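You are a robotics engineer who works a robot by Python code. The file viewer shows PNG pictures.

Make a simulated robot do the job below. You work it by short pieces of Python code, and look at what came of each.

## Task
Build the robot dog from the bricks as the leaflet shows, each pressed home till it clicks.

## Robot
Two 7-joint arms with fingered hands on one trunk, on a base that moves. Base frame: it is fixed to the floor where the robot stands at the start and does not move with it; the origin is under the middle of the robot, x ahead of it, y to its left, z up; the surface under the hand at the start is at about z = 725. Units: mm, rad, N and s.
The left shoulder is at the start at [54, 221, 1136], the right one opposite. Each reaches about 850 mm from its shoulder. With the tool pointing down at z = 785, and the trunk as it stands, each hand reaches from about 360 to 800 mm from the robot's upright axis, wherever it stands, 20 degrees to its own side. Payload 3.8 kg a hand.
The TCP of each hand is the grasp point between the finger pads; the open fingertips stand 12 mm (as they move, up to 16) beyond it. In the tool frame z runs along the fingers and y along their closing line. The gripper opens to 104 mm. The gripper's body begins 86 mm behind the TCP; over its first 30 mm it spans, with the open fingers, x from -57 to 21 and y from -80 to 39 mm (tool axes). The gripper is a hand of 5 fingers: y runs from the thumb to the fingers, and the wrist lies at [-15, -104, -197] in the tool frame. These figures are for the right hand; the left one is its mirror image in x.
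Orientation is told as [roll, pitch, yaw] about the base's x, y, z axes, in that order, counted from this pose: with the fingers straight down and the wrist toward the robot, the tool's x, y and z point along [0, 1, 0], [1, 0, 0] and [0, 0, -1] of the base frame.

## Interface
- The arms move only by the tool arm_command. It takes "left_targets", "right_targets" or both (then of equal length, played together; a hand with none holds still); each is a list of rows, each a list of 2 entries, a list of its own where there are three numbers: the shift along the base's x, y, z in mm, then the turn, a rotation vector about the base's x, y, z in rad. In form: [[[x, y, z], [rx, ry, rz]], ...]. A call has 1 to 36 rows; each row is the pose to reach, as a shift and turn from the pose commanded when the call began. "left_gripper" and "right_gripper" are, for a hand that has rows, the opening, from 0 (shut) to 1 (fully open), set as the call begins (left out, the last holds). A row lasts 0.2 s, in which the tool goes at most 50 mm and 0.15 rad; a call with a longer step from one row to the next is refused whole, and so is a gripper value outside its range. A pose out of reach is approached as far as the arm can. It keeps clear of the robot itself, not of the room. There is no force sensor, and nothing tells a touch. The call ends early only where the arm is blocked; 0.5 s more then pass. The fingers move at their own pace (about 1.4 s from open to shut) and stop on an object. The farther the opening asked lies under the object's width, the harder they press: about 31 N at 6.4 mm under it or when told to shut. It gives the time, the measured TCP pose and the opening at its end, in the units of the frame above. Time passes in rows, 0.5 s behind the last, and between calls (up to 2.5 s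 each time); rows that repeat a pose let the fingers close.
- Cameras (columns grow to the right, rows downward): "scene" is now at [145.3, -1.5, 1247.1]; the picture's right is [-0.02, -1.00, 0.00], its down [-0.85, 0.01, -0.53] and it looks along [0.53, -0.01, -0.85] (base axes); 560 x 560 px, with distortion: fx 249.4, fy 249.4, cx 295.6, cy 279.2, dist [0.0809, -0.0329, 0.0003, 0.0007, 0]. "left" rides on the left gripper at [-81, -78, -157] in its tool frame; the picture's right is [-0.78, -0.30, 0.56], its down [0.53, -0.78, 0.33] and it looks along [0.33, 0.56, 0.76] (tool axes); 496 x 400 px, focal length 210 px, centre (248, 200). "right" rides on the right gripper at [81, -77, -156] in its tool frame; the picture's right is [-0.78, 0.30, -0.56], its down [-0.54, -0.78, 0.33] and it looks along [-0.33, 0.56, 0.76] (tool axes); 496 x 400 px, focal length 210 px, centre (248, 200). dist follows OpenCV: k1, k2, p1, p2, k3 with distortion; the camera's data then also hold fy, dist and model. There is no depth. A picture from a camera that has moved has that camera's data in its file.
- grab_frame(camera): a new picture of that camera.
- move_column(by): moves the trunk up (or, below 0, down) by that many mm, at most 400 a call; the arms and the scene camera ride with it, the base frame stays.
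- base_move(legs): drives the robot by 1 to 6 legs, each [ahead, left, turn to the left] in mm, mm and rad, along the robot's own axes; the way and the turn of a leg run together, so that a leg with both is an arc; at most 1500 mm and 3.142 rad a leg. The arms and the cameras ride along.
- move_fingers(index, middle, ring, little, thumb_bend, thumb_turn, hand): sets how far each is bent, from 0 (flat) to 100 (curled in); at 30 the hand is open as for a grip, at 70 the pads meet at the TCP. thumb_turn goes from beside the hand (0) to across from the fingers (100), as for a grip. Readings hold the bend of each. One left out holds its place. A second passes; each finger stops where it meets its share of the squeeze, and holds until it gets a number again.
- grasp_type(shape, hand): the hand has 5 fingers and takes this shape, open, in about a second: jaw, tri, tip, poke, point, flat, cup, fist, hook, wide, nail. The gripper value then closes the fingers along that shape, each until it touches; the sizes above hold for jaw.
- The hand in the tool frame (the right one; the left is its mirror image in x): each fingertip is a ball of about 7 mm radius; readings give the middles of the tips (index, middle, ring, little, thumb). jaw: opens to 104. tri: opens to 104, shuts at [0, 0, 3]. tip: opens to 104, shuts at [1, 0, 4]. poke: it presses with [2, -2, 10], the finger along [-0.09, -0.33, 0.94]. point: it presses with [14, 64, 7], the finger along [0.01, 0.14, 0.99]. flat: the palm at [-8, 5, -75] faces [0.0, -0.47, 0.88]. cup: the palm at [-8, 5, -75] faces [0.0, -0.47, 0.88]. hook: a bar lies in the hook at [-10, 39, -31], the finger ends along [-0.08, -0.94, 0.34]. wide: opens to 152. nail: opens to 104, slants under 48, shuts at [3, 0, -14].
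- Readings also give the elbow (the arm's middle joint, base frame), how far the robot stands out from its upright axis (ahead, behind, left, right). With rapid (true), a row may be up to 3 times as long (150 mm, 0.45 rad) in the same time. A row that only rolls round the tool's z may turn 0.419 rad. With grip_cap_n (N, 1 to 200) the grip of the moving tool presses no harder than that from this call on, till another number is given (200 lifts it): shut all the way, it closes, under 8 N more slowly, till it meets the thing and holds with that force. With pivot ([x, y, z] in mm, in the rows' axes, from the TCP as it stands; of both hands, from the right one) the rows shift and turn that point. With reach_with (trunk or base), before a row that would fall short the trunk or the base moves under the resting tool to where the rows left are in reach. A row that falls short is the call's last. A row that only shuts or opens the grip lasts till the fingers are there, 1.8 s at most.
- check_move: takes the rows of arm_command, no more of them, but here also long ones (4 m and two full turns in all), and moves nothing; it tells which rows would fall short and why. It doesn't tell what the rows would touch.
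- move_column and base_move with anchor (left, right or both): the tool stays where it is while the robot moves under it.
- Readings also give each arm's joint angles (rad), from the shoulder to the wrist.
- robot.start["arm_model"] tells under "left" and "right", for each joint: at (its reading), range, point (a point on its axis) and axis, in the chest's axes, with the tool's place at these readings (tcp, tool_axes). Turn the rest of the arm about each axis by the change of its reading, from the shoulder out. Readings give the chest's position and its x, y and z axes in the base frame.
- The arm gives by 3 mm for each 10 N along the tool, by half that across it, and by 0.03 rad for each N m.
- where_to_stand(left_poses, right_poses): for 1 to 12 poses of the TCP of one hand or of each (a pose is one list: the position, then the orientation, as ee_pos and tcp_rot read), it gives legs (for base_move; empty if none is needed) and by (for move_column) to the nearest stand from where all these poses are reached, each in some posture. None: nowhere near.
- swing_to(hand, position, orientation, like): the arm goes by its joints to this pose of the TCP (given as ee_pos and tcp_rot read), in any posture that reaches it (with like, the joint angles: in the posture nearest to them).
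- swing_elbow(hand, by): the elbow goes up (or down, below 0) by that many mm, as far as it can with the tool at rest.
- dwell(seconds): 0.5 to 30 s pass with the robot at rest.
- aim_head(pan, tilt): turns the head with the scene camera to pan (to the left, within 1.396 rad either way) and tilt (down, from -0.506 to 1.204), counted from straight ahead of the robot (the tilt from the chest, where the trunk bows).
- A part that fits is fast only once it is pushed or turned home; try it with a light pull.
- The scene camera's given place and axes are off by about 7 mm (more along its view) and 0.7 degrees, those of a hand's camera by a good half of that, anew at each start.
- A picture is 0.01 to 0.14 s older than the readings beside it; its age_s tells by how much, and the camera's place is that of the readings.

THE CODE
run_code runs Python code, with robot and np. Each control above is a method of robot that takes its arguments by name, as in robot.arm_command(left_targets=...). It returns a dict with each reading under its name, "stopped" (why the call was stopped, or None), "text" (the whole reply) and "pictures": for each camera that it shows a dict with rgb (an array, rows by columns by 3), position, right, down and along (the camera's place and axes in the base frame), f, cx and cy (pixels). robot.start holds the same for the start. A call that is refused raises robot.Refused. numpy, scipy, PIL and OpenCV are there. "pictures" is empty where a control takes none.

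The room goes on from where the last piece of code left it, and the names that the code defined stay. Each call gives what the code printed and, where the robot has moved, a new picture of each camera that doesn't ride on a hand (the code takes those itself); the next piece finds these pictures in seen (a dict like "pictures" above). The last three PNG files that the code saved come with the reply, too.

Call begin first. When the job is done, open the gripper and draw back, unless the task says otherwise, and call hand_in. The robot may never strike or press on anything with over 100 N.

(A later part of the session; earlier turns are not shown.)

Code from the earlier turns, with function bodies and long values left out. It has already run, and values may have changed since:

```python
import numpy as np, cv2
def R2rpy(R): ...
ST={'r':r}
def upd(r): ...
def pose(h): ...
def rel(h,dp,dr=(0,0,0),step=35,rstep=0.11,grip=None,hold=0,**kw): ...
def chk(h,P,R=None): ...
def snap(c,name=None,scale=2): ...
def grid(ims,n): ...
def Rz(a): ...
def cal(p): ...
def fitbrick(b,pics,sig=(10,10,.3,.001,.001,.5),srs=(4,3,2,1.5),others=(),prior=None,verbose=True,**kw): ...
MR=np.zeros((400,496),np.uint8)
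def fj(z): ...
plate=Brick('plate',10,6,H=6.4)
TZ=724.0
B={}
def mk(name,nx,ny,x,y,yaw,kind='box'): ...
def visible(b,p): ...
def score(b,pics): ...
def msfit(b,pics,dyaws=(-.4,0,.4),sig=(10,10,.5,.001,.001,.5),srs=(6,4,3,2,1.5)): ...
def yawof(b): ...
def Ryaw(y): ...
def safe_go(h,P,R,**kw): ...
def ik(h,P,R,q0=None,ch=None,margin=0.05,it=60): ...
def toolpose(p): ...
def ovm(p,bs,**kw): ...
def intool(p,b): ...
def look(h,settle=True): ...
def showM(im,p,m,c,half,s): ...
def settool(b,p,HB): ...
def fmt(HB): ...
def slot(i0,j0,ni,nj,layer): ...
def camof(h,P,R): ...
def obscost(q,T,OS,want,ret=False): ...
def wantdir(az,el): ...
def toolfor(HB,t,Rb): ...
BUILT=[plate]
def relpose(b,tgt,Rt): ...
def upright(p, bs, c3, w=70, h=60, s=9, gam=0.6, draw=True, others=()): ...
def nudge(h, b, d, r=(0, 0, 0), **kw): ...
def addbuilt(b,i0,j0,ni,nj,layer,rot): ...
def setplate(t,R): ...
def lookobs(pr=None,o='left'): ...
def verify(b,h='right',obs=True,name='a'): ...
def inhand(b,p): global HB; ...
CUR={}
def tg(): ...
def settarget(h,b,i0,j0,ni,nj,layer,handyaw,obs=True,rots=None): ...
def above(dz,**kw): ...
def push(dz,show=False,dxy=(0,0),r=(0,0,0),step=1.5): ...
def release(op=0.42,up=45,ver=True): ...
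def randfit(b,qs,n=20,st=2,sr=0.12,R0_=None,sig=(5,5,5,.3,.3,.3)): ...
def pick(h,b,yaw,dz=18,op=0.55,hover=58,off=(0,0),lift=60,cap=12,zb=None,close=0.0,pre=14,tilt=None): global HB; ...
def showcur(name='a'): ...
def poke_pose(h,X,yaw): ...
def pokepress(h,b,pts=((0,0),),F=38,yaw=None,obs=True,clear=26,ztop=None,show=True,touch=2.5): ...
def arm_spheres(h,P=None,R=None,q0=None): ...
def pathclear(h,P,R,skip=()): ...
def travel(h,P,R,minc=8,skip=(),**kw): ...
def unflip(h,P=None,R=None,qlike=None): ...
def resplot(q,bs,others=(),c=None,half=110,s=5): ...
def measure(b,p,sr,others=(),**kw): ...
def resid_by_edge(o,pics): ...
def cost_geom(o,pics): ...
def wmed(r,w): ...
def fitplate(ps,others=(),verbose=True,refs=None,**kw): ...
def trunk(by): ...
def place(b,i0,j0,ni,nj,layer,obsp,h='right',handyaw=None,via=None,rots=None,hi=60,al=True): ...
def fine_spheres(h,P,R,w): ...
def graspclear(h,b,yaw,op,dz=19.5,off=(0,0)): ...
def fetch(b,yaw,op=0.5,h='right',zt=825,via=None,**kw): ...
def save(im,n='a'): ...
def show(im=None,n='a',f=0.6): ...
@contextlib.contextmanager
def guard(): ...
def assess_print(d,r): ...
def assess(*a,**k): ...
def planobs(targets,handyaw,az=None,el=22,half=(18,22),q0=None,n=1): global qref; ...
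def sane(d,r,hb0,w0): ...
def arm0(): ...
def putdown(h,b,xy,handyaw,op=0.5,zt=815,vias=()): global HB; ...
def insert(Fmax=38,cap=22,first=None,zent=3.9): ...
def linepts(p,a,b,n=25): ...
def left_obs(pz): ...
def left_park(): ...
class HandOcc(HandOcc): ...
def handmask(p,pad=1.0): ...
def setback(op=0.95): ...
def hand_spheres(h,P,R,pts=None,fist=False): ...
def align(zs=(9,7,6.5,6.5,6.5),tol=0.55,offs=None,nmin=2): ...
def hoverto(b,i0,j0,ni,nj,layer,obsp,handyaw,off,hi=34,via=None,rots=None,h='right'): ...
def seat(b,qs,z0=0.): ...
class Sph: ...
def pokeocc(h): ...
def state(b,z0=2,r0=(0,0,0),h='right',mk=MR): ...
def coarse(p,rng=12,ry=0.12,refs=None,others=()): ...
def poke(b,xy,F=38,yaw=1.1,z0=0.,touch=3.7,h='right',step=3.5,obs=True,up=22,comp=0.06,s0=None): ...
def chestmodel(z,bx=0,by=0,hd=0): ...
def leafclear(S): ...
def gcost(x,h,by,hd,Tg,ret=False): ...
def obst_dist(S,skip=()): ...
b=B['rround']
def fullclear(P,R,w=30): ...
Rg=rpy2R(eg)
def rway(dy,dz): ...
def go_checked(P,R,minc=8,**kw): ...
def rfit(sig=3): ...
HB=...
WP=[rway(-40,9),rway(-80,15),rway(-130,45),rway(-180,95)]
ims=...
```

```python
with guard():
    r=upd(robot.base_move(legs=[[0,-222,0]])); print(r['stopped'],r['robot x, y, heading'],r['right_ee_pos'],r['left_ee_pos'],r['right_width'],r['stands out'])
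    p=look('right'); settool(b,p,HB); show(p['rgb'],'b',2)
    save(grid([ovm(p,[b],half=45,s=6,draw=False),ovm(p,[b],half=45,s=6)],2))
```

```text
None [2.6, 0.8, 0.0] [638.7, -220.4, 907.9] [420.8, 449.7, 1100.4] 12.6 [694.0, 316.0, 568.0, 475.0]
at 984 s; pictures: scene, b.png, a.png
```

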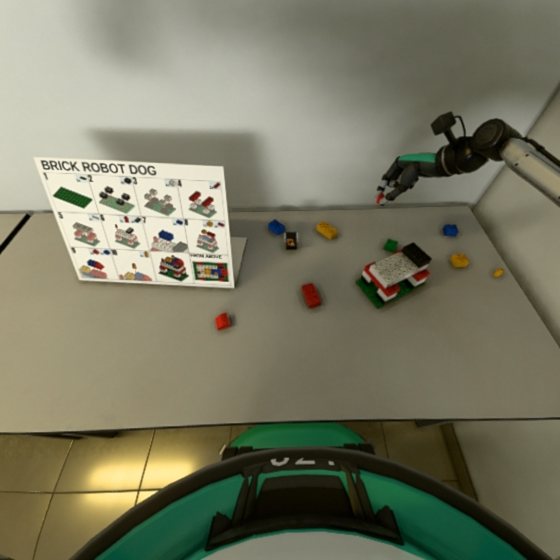

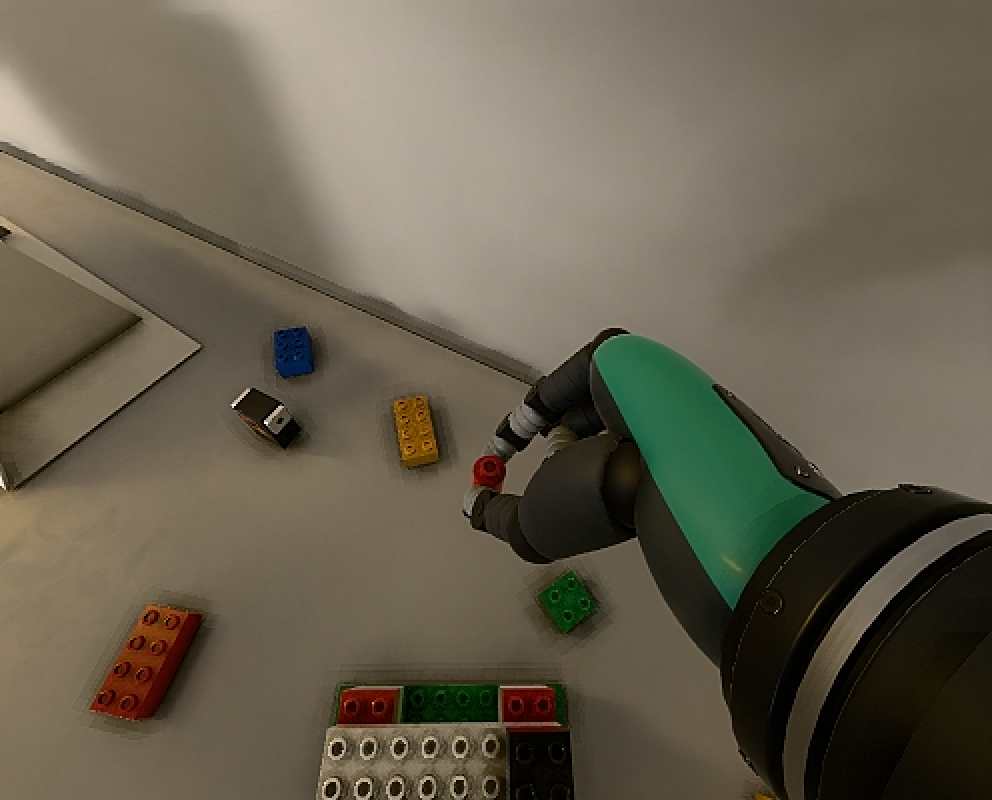

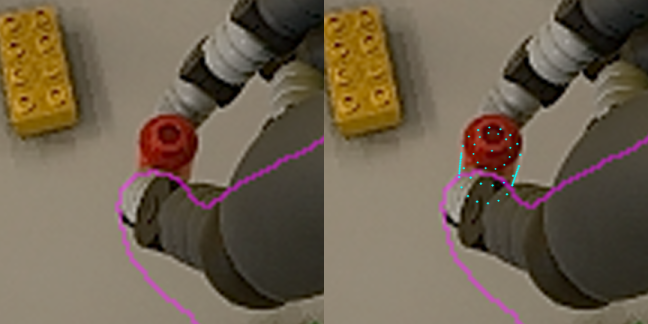

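```python
with guard():
    t=slot(1,2,1,1,4); print(t)
    travel('right',[t[0]+5,t[1],t[2]+75],Rg,skip=['rround'],step=20)
    p=look('right'); settool(b,p,HB); print(coarse(p,rng=12,ry=.08)); q=fitplate([p],others=[b])[0]
    save(ovm(q,BUILT,half=130,s=3.5))
    travel('left',[420,340,950],Ryaw(0))
    OBSR=planobs([slot(1,2,1,1,4)],0.15,el=18,half=(10,10),n=3)
    print(OBSR[0],R2rpy(OBSR[1]))
```

```text
[ 476.98934522 -217.44713979  807.33087123]
(array([ 4.71,  0.  , -2.  , -0.  ]), 20)
plate [ 507.5 -265.5  724.1] -1.1013 [(668, 0.15)]
{'P': [590.0, -158.0, 771.0], 'rpy': [0.25, -0.4, -0.97], 'dist': 123.0, 'az': 119.0, 'el': 22.0, 'cl': 29.0, 'tb': 45.0, 'sd': 9.0, 'uv': [338.0, 72.0], 'q': [0.92, 0.03, -1.28, 0.98, 0.3, -0.33, 0.32]}
[ 590.04074831 -158.09957949  770.89107215] [ 0.24950728 -0.39567736 -0.96658807]
at 989 s; pictures: scene, a.png
```

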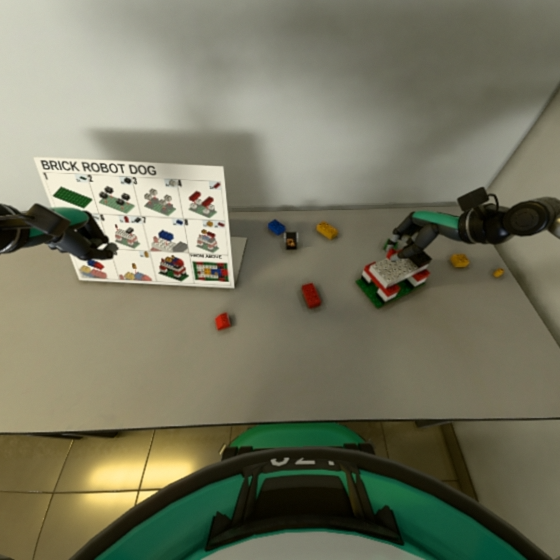

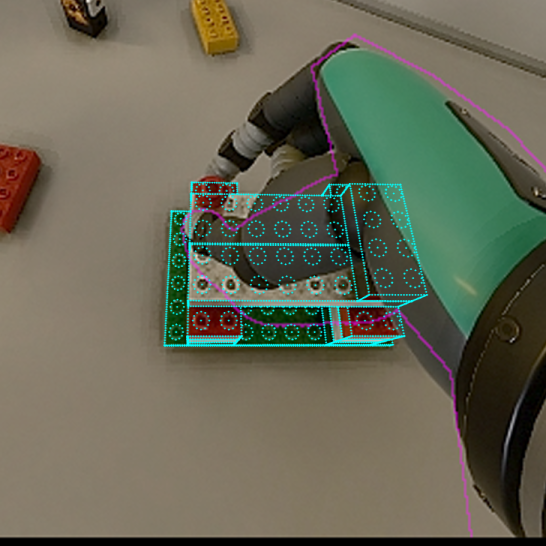

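```python
with guard():
    left_obs(OBSR)
    t=slot(1,2,1,1,4)
    travel('right',t+[0,0,25+15],Rg,skip=['rround'],step=10)
    pr=look('right'); settool(b,pr,HB); pl=lookobs(pr)
    qs=fitplate([pr,pl],others=[b]); settool(b,qs[0],HB)
    save(grid([upright(q,[b]+BUILT,b.t+[0,0,5],w=70,h=60,s=9,draw=d_) for q in qs for d_ in (False,True)],2))
    show(pl['rgb'],'b',2)
```

```text
left at [481.6, 41.8, 918.2] [0.151, -0.294, -0.696] err [-1.6 -1.8  1.8] [-0.005 -0.004 -0.004] w 0.0
plate [ 509.4 -264.3  724.1] -1.1008 [(669, 0.21), (727, 0.24)]
at 995 s; pictures: scene, b.png, a.png
```

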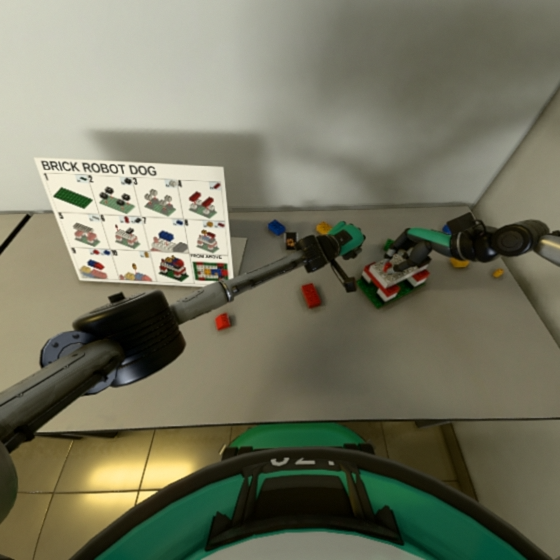

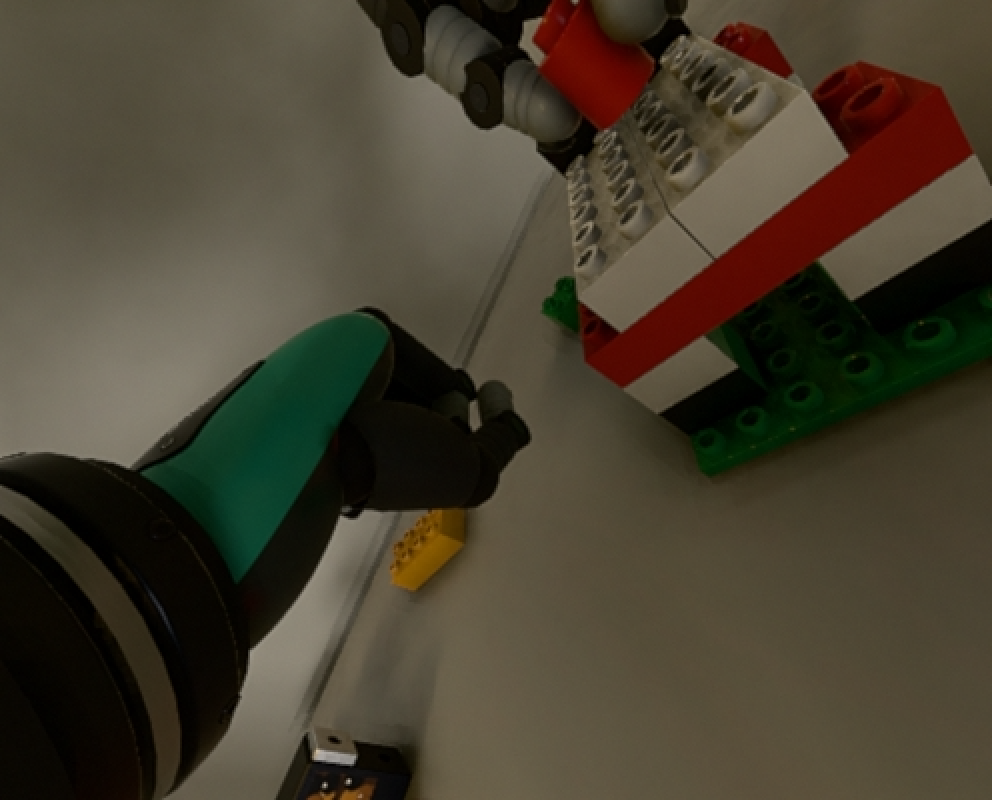

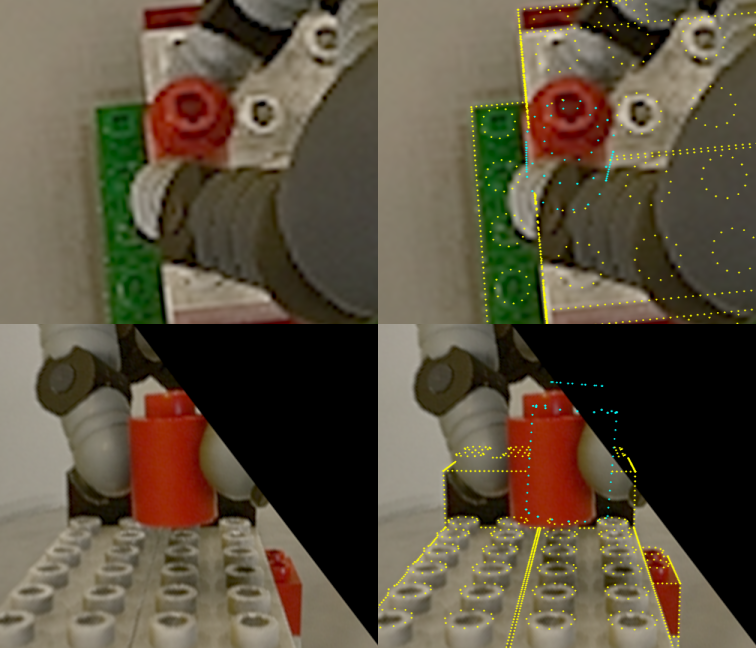

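```python
with guard():
    OBSR=(OBSR[0]+np.array([0,0,12.]),OBSR[1]); travel('left',*OBSR)
    pr=look('right'); settool(b,pr,HB); pl=lookobs(pr)
    qs=fitplate([pr,pl],others=[b]); settool(b,qs[0],HB)
    b.t=b.t+plate.R@[0,3,-1]; b.R=Rz(yawof(b))
    fitbrick(b,qs,sig=(3,3,2,.1,.1,.001),srs=(5,4,3,2,1.5),others=BUILT)
    print([len(m['w']) for m in b.M], (plate.R.T@b.R[:,2]).round(3), plate.R.T@(b.t-slot(1,2,1,1,4)))
    save(grid([upright(q,[b],b.t+[0,0,5],w=50,h=50,s=12,draw=d_) for q in qs for d_ in (False,True)],2))
```

```text
plate [ 510.  -264.3  724.1] -1.1005 [(636, 0.24), (761, 0.26)]
rround [ 476.22 -217.4   832.81] [0.015 0.022 0.138] sd [0.18 0.25 0.1 ] [0.014 0.012 0.001] n,med 68 0.32
[33, 35] [0.021 0.016 1.   ] [-1.1178905  -0.8092895  25.48198731]
at 997 s; pictures: scene, a.png
```

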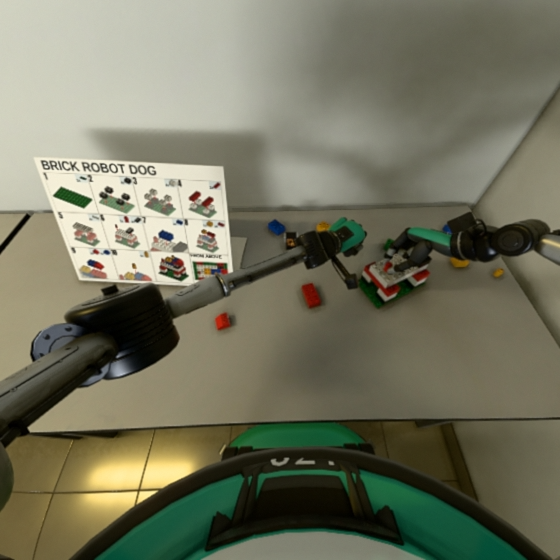

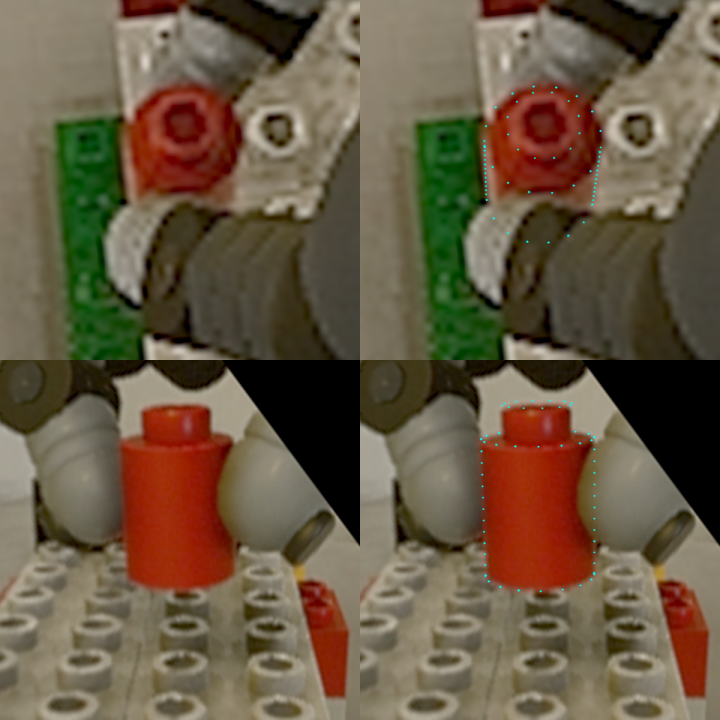

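```python
with guard():
    HB=intool(qs[0],b); print(fmt(HB))
    P,R=toolpose(qs[0])
    for k in (0,4): print('tip',(plate.R.T@(P+R@np.array(ST['r']['right_fingertips'][k])-b.t)).round(1))
    settarget('right',b,1,2,1,1,4,0.15,obs=True)
    d,r=assess()
    nudge('right',b,[-d[0],-d[1],13-d[2]],-r*0.6)
    align(zs=(8,6.5,6.5,6.5,6.5),tol=0.45)
```

```text
('t', [-5.75, 1.99, 15.02], 'rpy', [-0.531, -0.03, 0.007])
tip [ 3.5 11.3 11.8]
tip [ -3.7 -14.   13.6]
seat tool pose [ 476.3 -220.9  823.2] [0.531 0.029 0.149]
off [-1.26 -0.8  25.48] rot [-0.015  0.025  0.   ] q 0.34 0.17 hand [-5.5  2.  14.8] w 9.9
off [-0.64  0.36 12.71] rot [0.012 0.012 0.   ] q 0.37 0.15 hand [-4.4  1.9 14.5] w 8.9
off [0.07 0.14 7.79] rot [-0.001  0.005  0.   ] q 0.39 0.2 hand [-5.1  1.9 15.2] w 8.9
off [0.8  0.27 6.02] rot [-0.004 -0.002  0.   ] q 0.33 0.16 hand [-5.3  1.9 14.9] w 8.9
off [ 0.85 -0.75  6.79] rot [-0.016 -0.023  0.   ] q 0.29 0.2 hand [-5.9  1.9 15.1] w 8.9
off [-0.31  0.16  6.35] rot [0.001 0.007 0.   ] q 0.5 0.14 hand [-5.4  2.  15.1] w 8.9
ERROR RuntimeError("['brick fit']")
Traceback (most recent call last):
  File "code126", line 8, in <module>
    align(zs=(8,6.5,6.5,6.5,6.5),tol=0.45)
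    ~~~~~^^^^^^^^^^^^^^^^^^^^^^^^^^^^^^^^^
  File "code96", line 18, in align
    d,r=assess(); sane(d-np.r_[o,0],r,hb0,w0)
                  ~~~~^^^^^^^^^^^^^^^^^^^^^^^
  File "code75", line 9, in sane
    if bad: showcur(); raise RuntimeError(str(bad))
                       ^^^^^^^^^^^^^^^^^^^^^^^^^^^^
RuntimeError: ['brick fit']
at 1003 s; pictures: scene, a.png
```

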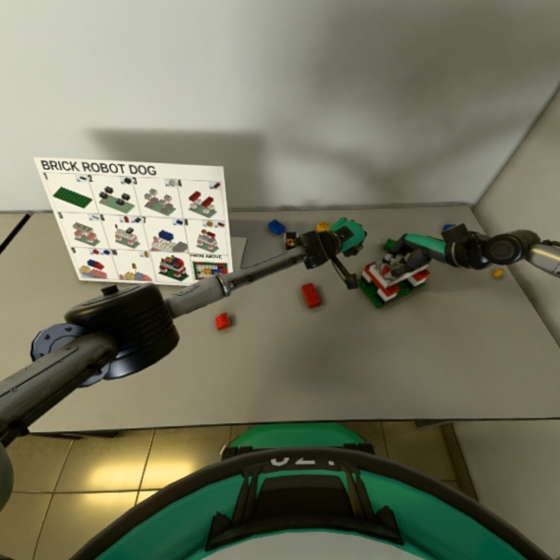

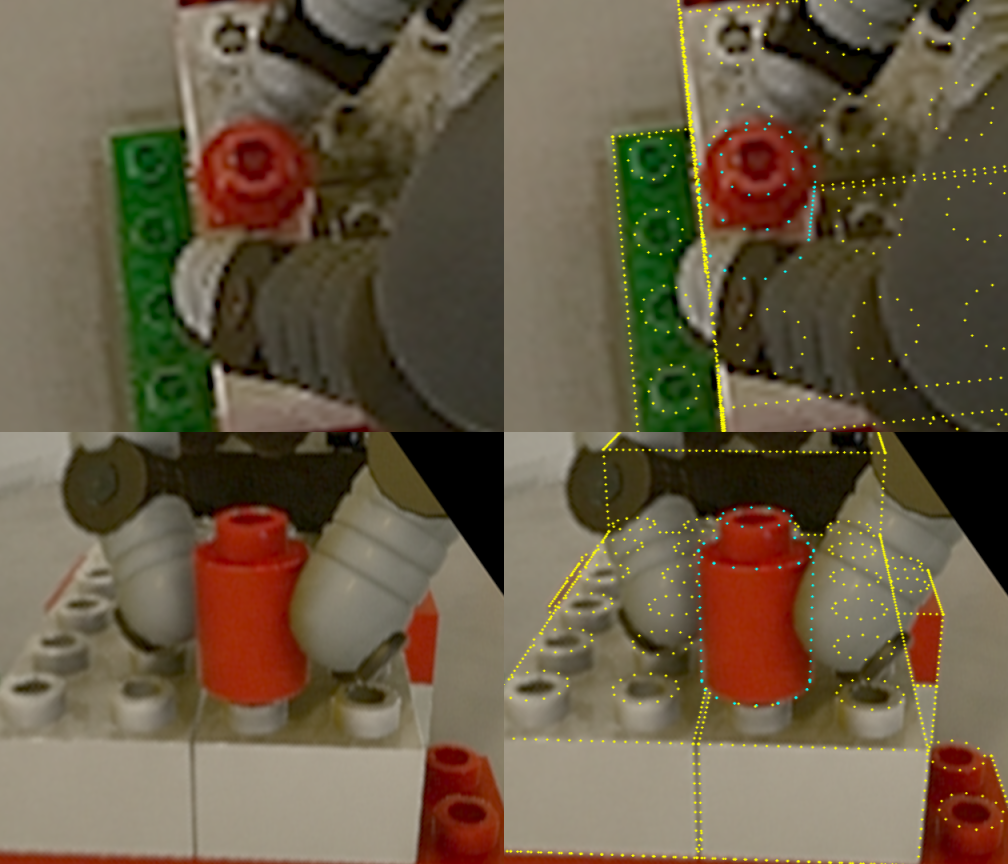

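```python
with guard():
    print(ST['r']['right_fingertips'])
    d,r=arm0()
    d,r=push(d[2]-2.7,dxy=-0.5*d[:2])
    d,r=push(2.5)
    print(ST['r']['right_fingertips'])
    showcur()
```

```text
[[0.9, 13.2, 4.5], [-7.2, -2.2, -58.9], [-25.0, -4.3, -66.0], [-36.3, -4.5, -70.3], [0.2, -12.9, 3.2]]
off [-0.65  0.13  6.39] rot [0.008 0.01  0.   ] q 0.42 0.22 hand [-5.1  1.9 15.3] w 8.9
off [-0.22  0.09  4.17] rot [ 0.011 -0.013  0.   ] q 0.43 0.23 hand [-5.3  2.  14.7] w 9.0
   force ~ 3.7 N
off [0.18 0.46 2.84] rot [-0.002 -0.005  0.   ] q 0.4 0.16 hand [-4.8  1.8 14.6] w 9.0
   force ~ 6.1 N
[[0.9, 13.2, 4.5], [-7.2, -2.2, -58.9], [-25.0, -4.3, -66.0], [-36.3, -4.5, -70.3], [0.2, -12.9, 3.2]]
at 1006 s; pictures: scene, a.png
```

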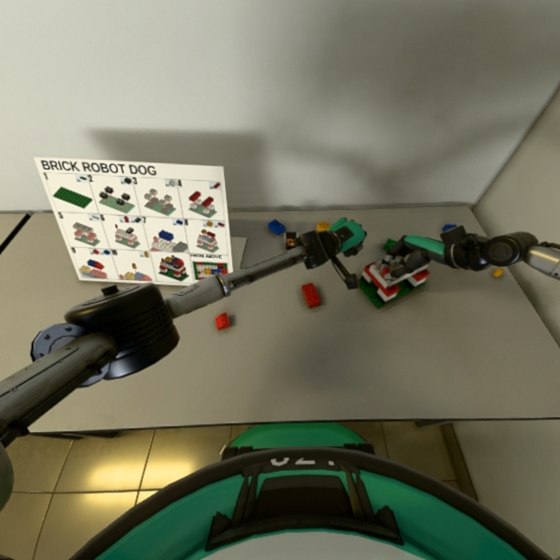

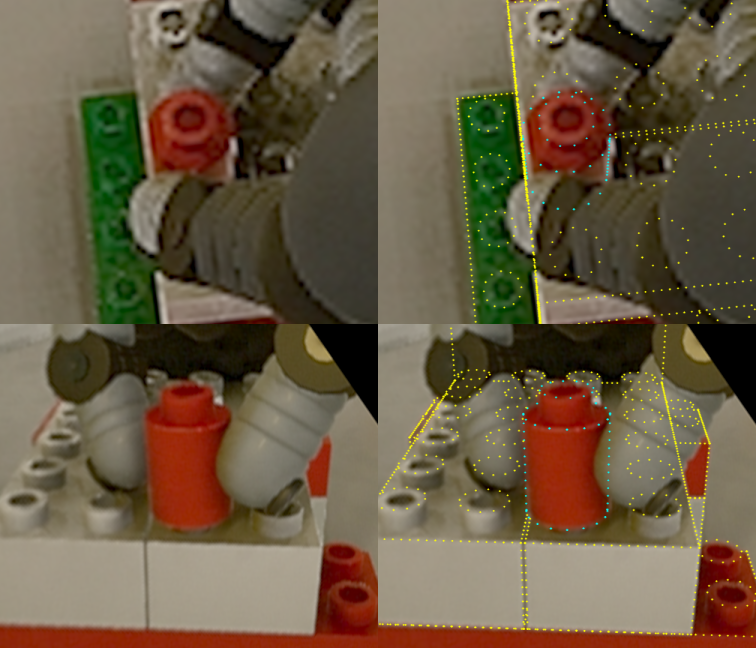

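```python
with guard():
    for k in range(3):
        d,r=push(1.8)
        if d[2]<0.5 or CUR['defl']/.3>16 or np.hypot(*d[:2])>1.2 or abs(r).max()>.08: break
    print(ST['r']['right_fingertips'])
    showcur()
```

```text
off [0.38 0.42 2.31] rot [-0.011 -0.007  0.   ] q 0.45 0.17 hand [-4.4  1.5 13.8] w 9.1
   force ~ 7.4 N
off [0.41 0.37 1.88] rot [0.006 0.005 0.   ] q 0.43 0.21 hand [-4.8  1.4 14.4] w 10.4
   force ~ 14.4 N
off [0.24 0.46 1.82] rot [0.008 0.008 0.   ] q 0.58 0.11 hand [-4.6  0.9 14.6] w 10.4
   force ~ 20.2 N
[[1.5, 10.8, 2.7], [-7.2, -2.2, -58.9], [-25.0, -4.3, -66.0], [-36.3, -4.5, -70.3], [1.0, -14.4, 3.2]]
at 1009 s; pictures: scene, a.png
```

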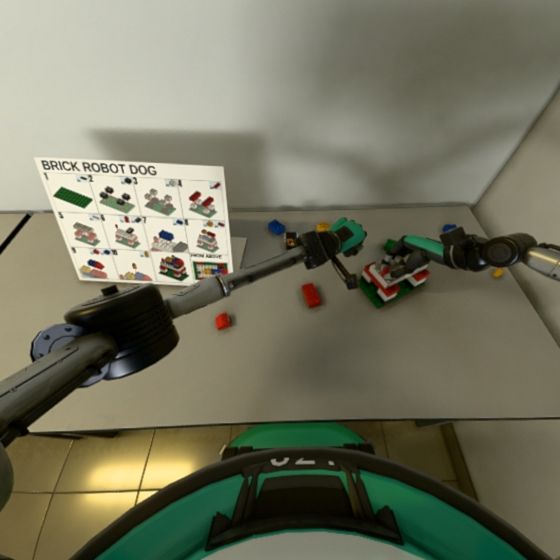

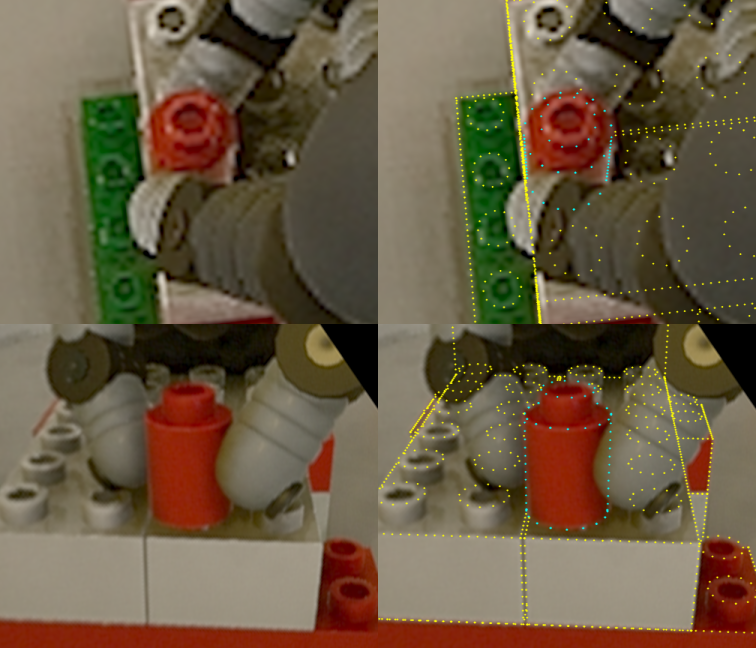

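```python
with guard():
    nudge('right',b,[0,0,max(0,CUR['defl']-1.0)],step=2)
    rel('right',[0,0,0],grip=0.3,hold=4)
    rel('right',[0,0,12],step=4); rel('right',[0,0,33],step=12)
    addbuilt(b,*[CUR[k] for k in('i0','j0','ni','nj','layer','rot')])
    qs=verify(b,'right',True)
```

```text
plate [ 509.  -264.2  724.1] -1.0972 [(585, 0.27), (771, 0.26)]
rround seat off [0.46 0.01 0.02] [-0.008 -0.007 -0.   ] (47, np.float64(0.4512623298835063))
at 1014 s; pictures: scene, a.png
```

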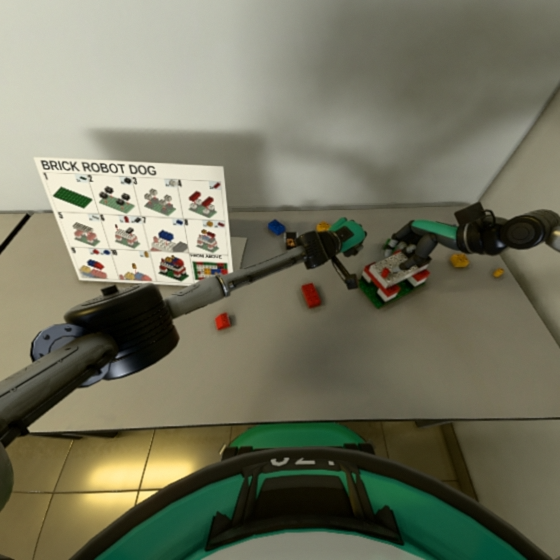

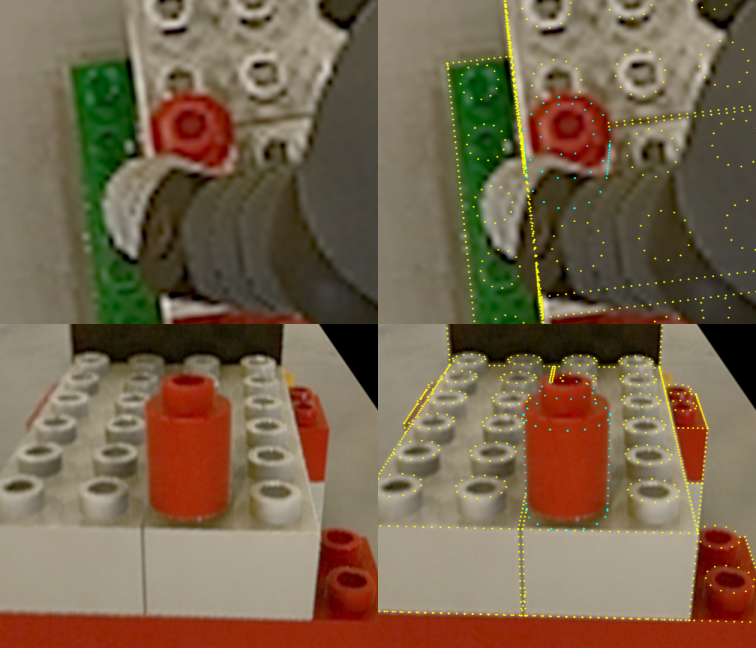

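```python
with guard():
    P,R=pose('right'); travel('right',P+[0,0,30],R,minc=0)
    upd(robot.grasp_type(shape='poke',hand='right'))
    rel('right',[0,0,0],grip_cap_n=200)
    Pp,Rp=poke_pose('right',b.t+[0,0,b.H+5+35],1.1)
    travel('right',Pp,Rp,minc=5)
    print(ST['r']['right_joint angles'],ST['r']['right_fingertips'],ST['r']['stands out'])
    poke(b,(0,0),F=22,z0=1.8,touch=4.0,step=2.0)
```

```text
[0.609, 1.148, -0.747, 1.693, 2.032, -0.86, -1.059] [[3.0, -0.4, 2.7], [-8.9, -4.0, -47.9], [-24.6, -6.4, -55.4], [-36.4, -8.9, -62.4], [5.6, -4.1, -40.5]] [623.0, 316.0, 296.0, 552.0]
  F~ 6 sunk 2.7 side [-1.4 -0.9] plate [0.1 0.5] (array([ 0.43, -0.  ,  0.29]), array([-0.1  ,  0.001, -0.   ]))
  F~ 11 sunk 3.3 side [-1.3 -0.7] plate [0.1 0.8] (array([ 0.98,  0.13, -0.37]), array([ 0.   ,  0.023, -0.   ]))
  F~ 15 sunk 3.9 side [-0.9 -0.2] plate [0.  0.9] (array([ 0.94,  0.11, -0.45]), array([ 0.004,  0.021, -0.   ]))
  F~ 21 sunk 4.2 side [-0.4 -0.3] plate [-0.2  0.4] (array([ 0.92,  0.11, -0.57]), array([ 0.006,  0.026, -0.   ]))
  after (array([15.97, -1.  , -2.  , -0.01]), 41)
at 1029 s; pictures: scene, a.png
```

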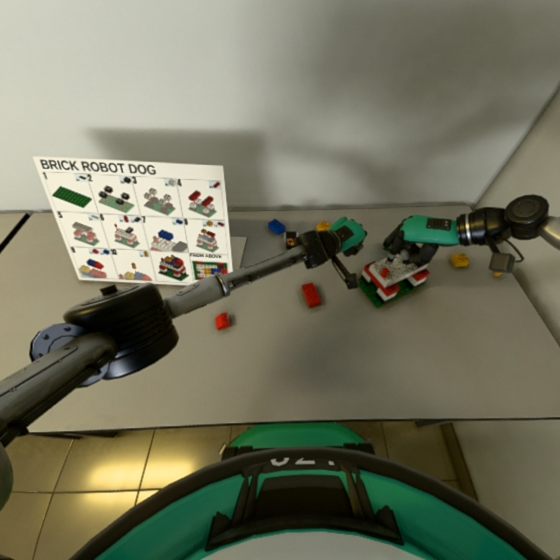

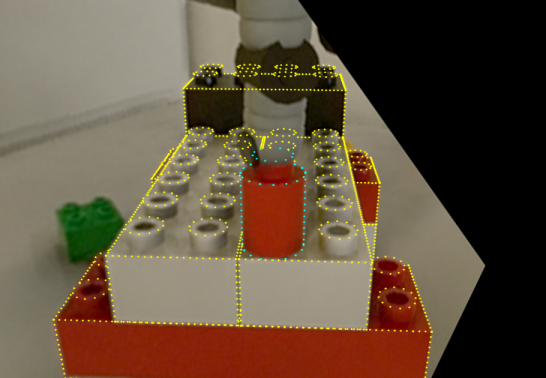

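```python
with guard():
    rel('right',[0,0,25],step=12)
    pr=cal(snap('right')); pr['mask']=MR; pl=lookobs()
    qs=fitplate([pr,pl],refs=[o for o in BUILT if o is not b])
    print(seat(b,qs),seat(b,qs,1.5))
    save(grid([upright(q,[b],b.t+[0,0,5],w=50,h=50,s=12,draw=d_) for q in qs for d_ in (False,True)],2))
import os,glob
print(sorted(glob.glob('*.png'))[:50], os.getcwd())
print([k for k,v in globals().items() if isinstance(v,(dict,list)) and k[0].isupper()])
```

```text
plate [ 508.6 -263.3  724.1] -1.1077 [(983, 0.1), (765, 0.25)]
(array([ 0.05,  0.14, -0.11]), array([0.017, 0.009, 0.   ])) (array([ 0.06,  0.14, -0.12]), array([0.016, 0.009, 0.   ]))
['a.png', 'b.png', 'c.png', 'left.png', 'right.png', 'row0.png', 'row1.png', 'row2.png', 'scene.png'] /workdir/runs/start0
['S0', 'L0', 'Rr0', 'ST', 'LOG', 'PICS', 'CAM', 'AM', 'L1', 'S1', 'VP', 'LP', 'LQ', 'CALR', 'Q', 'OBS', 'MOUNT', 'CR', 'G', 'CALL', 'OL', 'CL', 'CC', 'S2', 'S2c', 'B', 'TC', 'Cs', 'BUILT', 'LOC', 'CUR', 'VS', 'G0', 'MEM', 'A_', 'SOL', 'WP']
at 1030 s; pictures: scene, a.png
```

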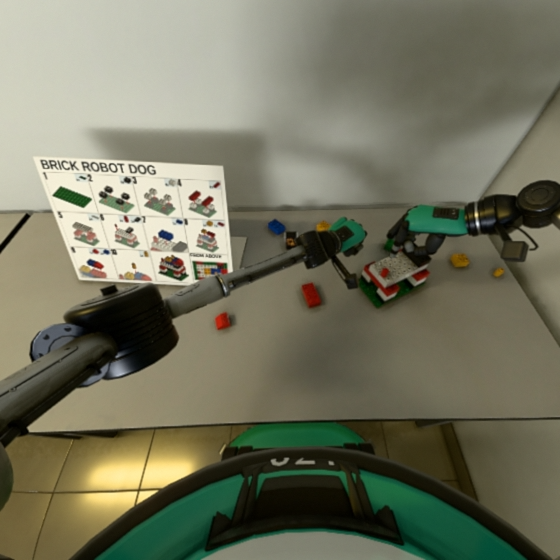

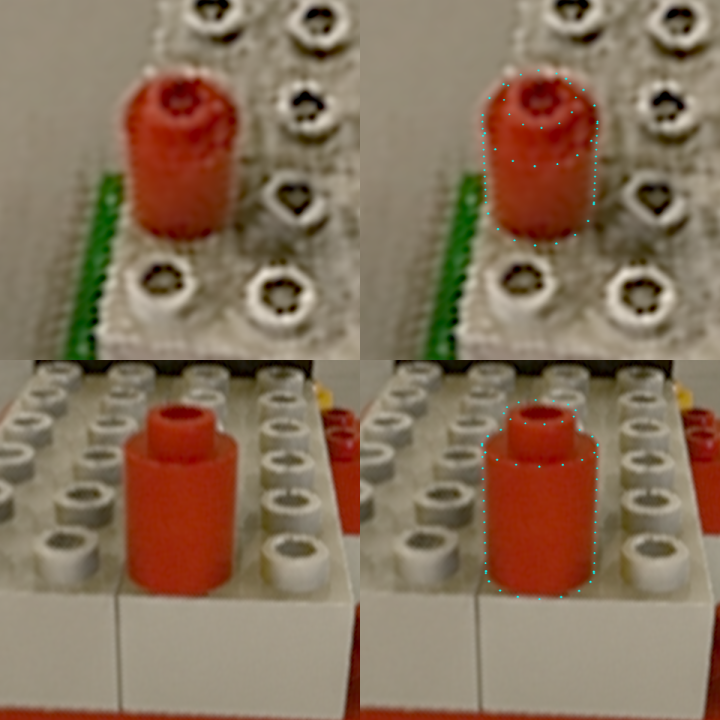

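```python
with guard():
    left_park()
    P,R=pose('right'); travel('right',[P[0],P[1],920],R,minc=0)
    travel('right',[480,-150,920],Ryaw(0.6))
    upd(robot.grasp_type(shape='tri',hand='right'))
    b=B['blue3']; print(b.nx,b.ny,b.t,yawof(b))
    for yw in (yawof(b),yawof(b)-np.pi/2):
        print(yw,graspclear('right',b,yw,0.66), ik('right',np.r_[b.t[:2],TZ+19.5],Ryaw(yw))[1])
    w=robot.where_to_stand(right_poses=[[b.t[0],b.t[1],z,0,0,yawof(b)] for z in (TZ+18,TZ+80,TZ+120)]); print(w['text'])
    print(ST['r']['chest position'],ST['r']['right_joint angles'])
```

```text
3 2 [730.45059332  52.21389577 723.92489419] 0.7521723355572044
0.7521723355572044 [(23, 'box'), (56, 'backwall'), (65, 'leaflet')] 0.6798917597605432
-0.8186239912376921 [(-19, 'leaflet'), (32, 'box'), (58, 'backwall')] 0.563677614725257
legs: [[0.0, 150.0, 0.0], [0.0, 0.0, 0.262]]
by: -200.0
[-2.8, 2.2, 1198.4] [0.911, 1.019, -0.949, 2.042, 1.033, -1.07, 0.316]
at 1039 s; pictures: scene, a.png
```

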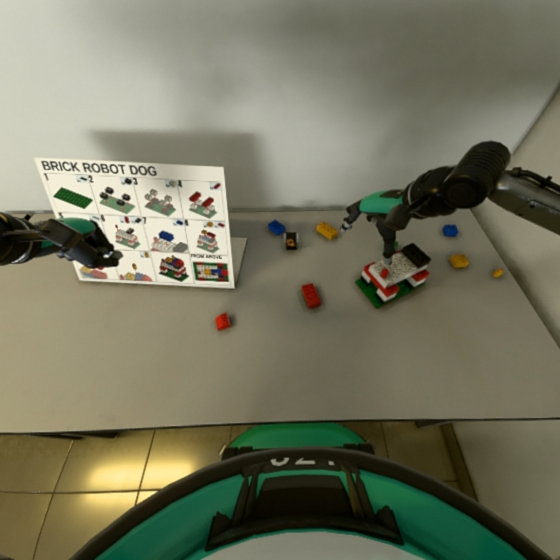

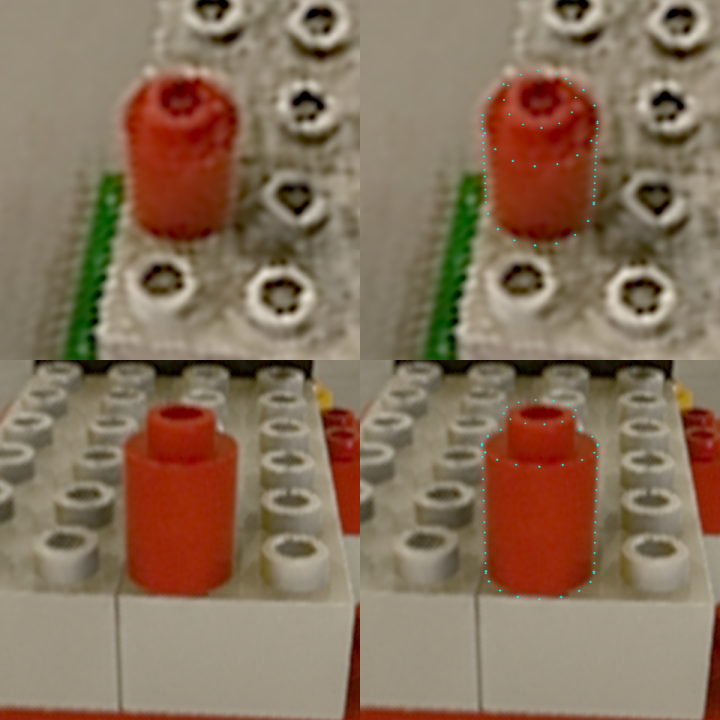

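```python
with guard():
    travel('left',[420,440,1080],Ryaw(0))
    travel('right',[540,-220,1000],Ryaw(0.7))
    r=upd(robot.base_move(legs=[[0,222,0]])); print(r['stopped'],r['robot x, y, heading'],r['right_ee_pos'],r['left_ee_pos'])
    trunk(-90)
    for z in (TZ+19,TZ+100): print(chk('right',np.r_[b.t[:2],z],Ryaw(yawof(b))))
    print(ik('right',np.r_[b.t[:2],TZ+19.5],Ryaw(yawof(b)))[:2])
```

```text
None [2.2, 217.7, -0.002] [539.8, -1.4, 998.8] [420.6, 659.6, 1081.2]
[26.8, 222.2, 1107.5] [0.9805, -0.0028, -0.1963] [-181.0, 275.0] [540.4, 2.6, 911.1] [421.5, 660.2, 990.8]
every row is in reach
right fingertips at the last pose, as now bent (base frame): [[769.0, 97.0, 738.0], [780.0, 85.0, 737.0], [743.0, 28.0, 797.0], [750.0, 19.0, 804.0], [687.0, 10.0, 740.0]]
every row is in reach
right fingertips at the last pose, as now bent (base frame): [[769.0, 97.0, 819.0], [780.0, 85.0, 818.0], [743.0, 28.0, 878.0], [750.0, 19.0, 885.0], [687.0, 10.0, 821.0]]
(array([ 1.36585057,  0.17149117, -0.70996994,  0.35593466,  1.19972585, -0.96840927, -0.87246624]), np.float64(0.00067612240609062))
at 1045 s; pictures: scene, a.png
```

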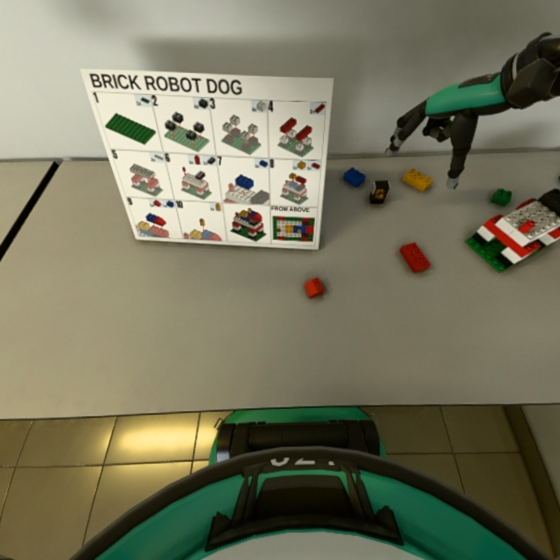

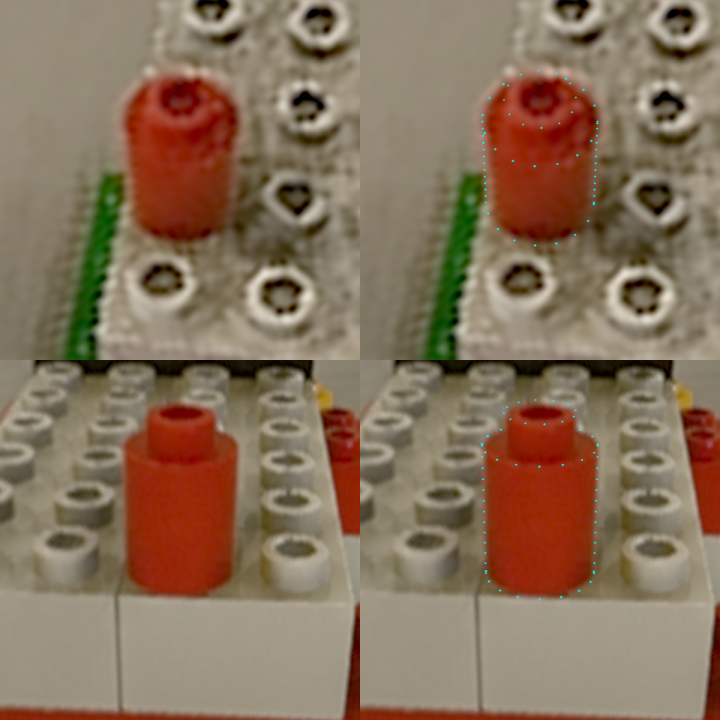

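```python
with guard():
    trunk(-40)
    yw=yawof(b)
    travel('right',[b.t[0],b.t[1],860],Ryaw(yw),grip=0.68)
    travel('right',[b.t[0],b.t[1],810],Ryaw(yw),skip=['blue3'])
    p=look('right'); b.t[2]=TZ; msfit(b,[p],dyaws=(0,),sig=(6,6,.3,.001,.001,.2))
    print(graspclear('right',b,yawof(b),0.68))
    save(ovm(p,[b],half=70,s=5)); show(p['rgb'],'b',2)
```

```text
[42.8, 222.5, 1062.4] [0.9673, -0.0027, -0.2538] [-141.0, 315.0] [540.3, 1.1, 872.0] [419.9, 661.0, 952.3]
right at [731.4, 54.8, 858.1] [0.007, 0.008, 0.752] err [-0.9 -2.6  1.9] [ 0.    -0.011  0.   ] w 71.4
right at [729.4, 49.1, 808.5] [-0.008, -0.004, 0.752] err [1.1 3.1 1.5] [0.003 0.008 0.   ] w 71.3
blue3 1 [732.   51.7 724.1] 0.747 score 114 128 0.24
[(24, 'box'), (54, 'backwall'), (64, 'leaflet')]
at 1049 s; pictures: scene, b.png, a.png
```

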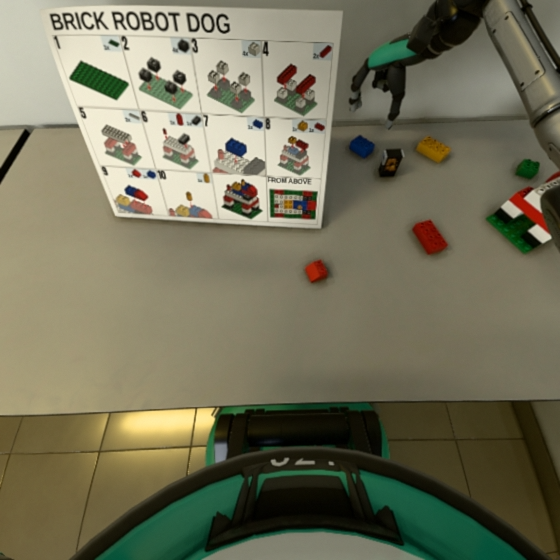

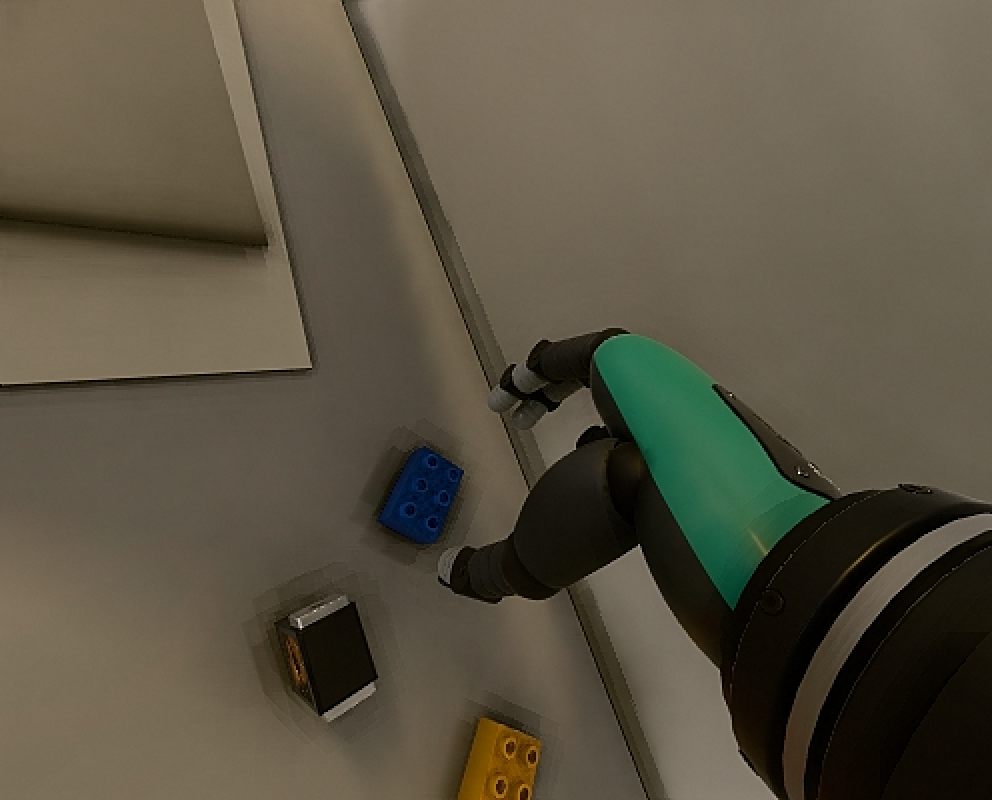

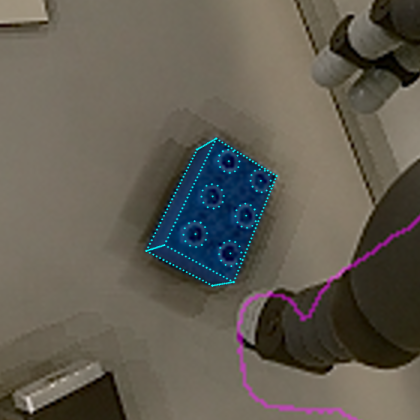

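```python
with guard():
    pick('right',b,yawof(b),dz=18,op=0.66,lift=90)
print(pose('right')[0])
```

```text
hover fit [730.  52. 724.] 0.746 (109, np.float64(0.26588125188021733))
before ('t', [-0.66, 0.15, 18.31], 'rpy', [0.0, -0.001, 0.002])
closed 40.3 [[9.4, 25.7, 4.3], [-9.4, 25.5, 4.0], [0.7, -31.1, 3.0]]
held ('t', [-0.95, -1.14, 18.24], 'rpy', [-0.015, -0.003, -0.002]) (104, np.float64(0.1456177801466391)) 40.3
[730.7  52.8 831.2]
at 1059 s; pictures: scene, a.png
```

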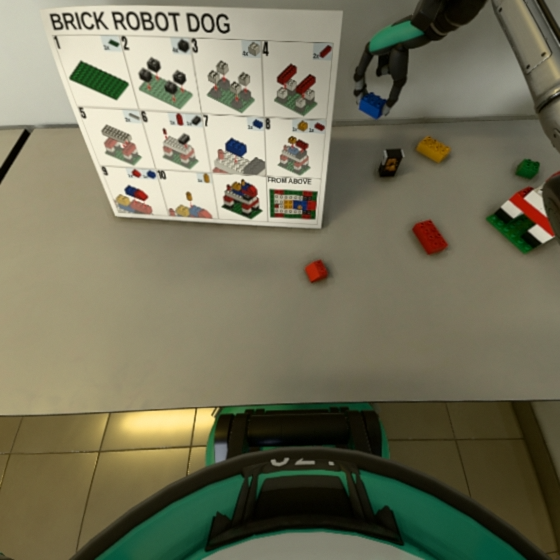

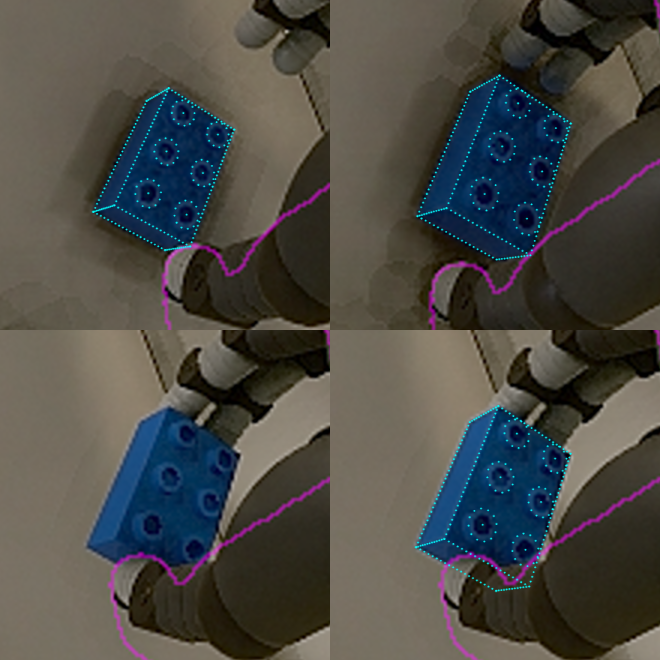

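```python
with guard():
    yw=yawof(b)
    travel('right',[720,40,880],Ryaw(yw),skip=['blue3'])
    travel('right',[560,-10,910],Ryaw(yw),skip=['blue3'])
    r=upd(robot.move_column(by=120,anchor='right')); print(r['stopped'],r['chest position'],r['right_ee_pos'],r['left_ee_pos'],r['right_width'])
    r=upd(robot.base_move(legs=[[0,-217,0.002]])); print(r['stopped'],r['robot x, y, heading'],r['right_ee_pos'],r['left_ee_pos'],r['right_width'])
    p=look('right'); settool(b,p,HB); inhand(b,p); print(coarse(p,rng=12,ry=.08)); q=fitplate([p],others=[b])[0]
    save(ovm(q,BUILT,half=130,s=3.5))
    for xy in ((370,-90),(360,-130),(400,-60)):
        print(xy,[(y,round(ik('right',np.r_[xy,TZ+19],Ryaw(y),margin=.15)[1],3)) for y in (1.3,-0.27,1.57,0)])
```

```text
None [0.3, 221.9, 1188.8] [560.3, -10.1, 908.6] [421.2, 660.3, 1068.7] 39.6
None [-1.7, 4.6, -0.001] [560.7, -229.3, 908.5] [419.8, 440.6, 1071.7] 39.5
held ('t', [-1.27, -1.22, 18.2], 'rpy', [-0.008, 0.006, 0.004]) (101, np.float64(0.12386043091243497)) 39.5
(array([19.19,  0.  ,  0.  , -0.  ]), 49)
plate [ 509.7 -263.8  724.1] -1.1066 [(1278, 0.12)]
(370, -90) [(1.3, np.float64(0.0)), (-0.27, np.float64(0.0)), (1.57, np.float64(0.0)), (0, np.float64(0.0))]
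(360, -130) [(1.3, np.float64(0.0)), (-0.27, np.float64(0.001)), (1.57, np.float64(0.0)), (0, np.float64(0.001))]
(400, -60) [(1.3, np.float64(0.0)), (-0.27, np.float64(0.001)), (1.57, np.float64(0.0)), (0, np.float64(0.0))]
at 1067 s; pictures: scene, a.png
```

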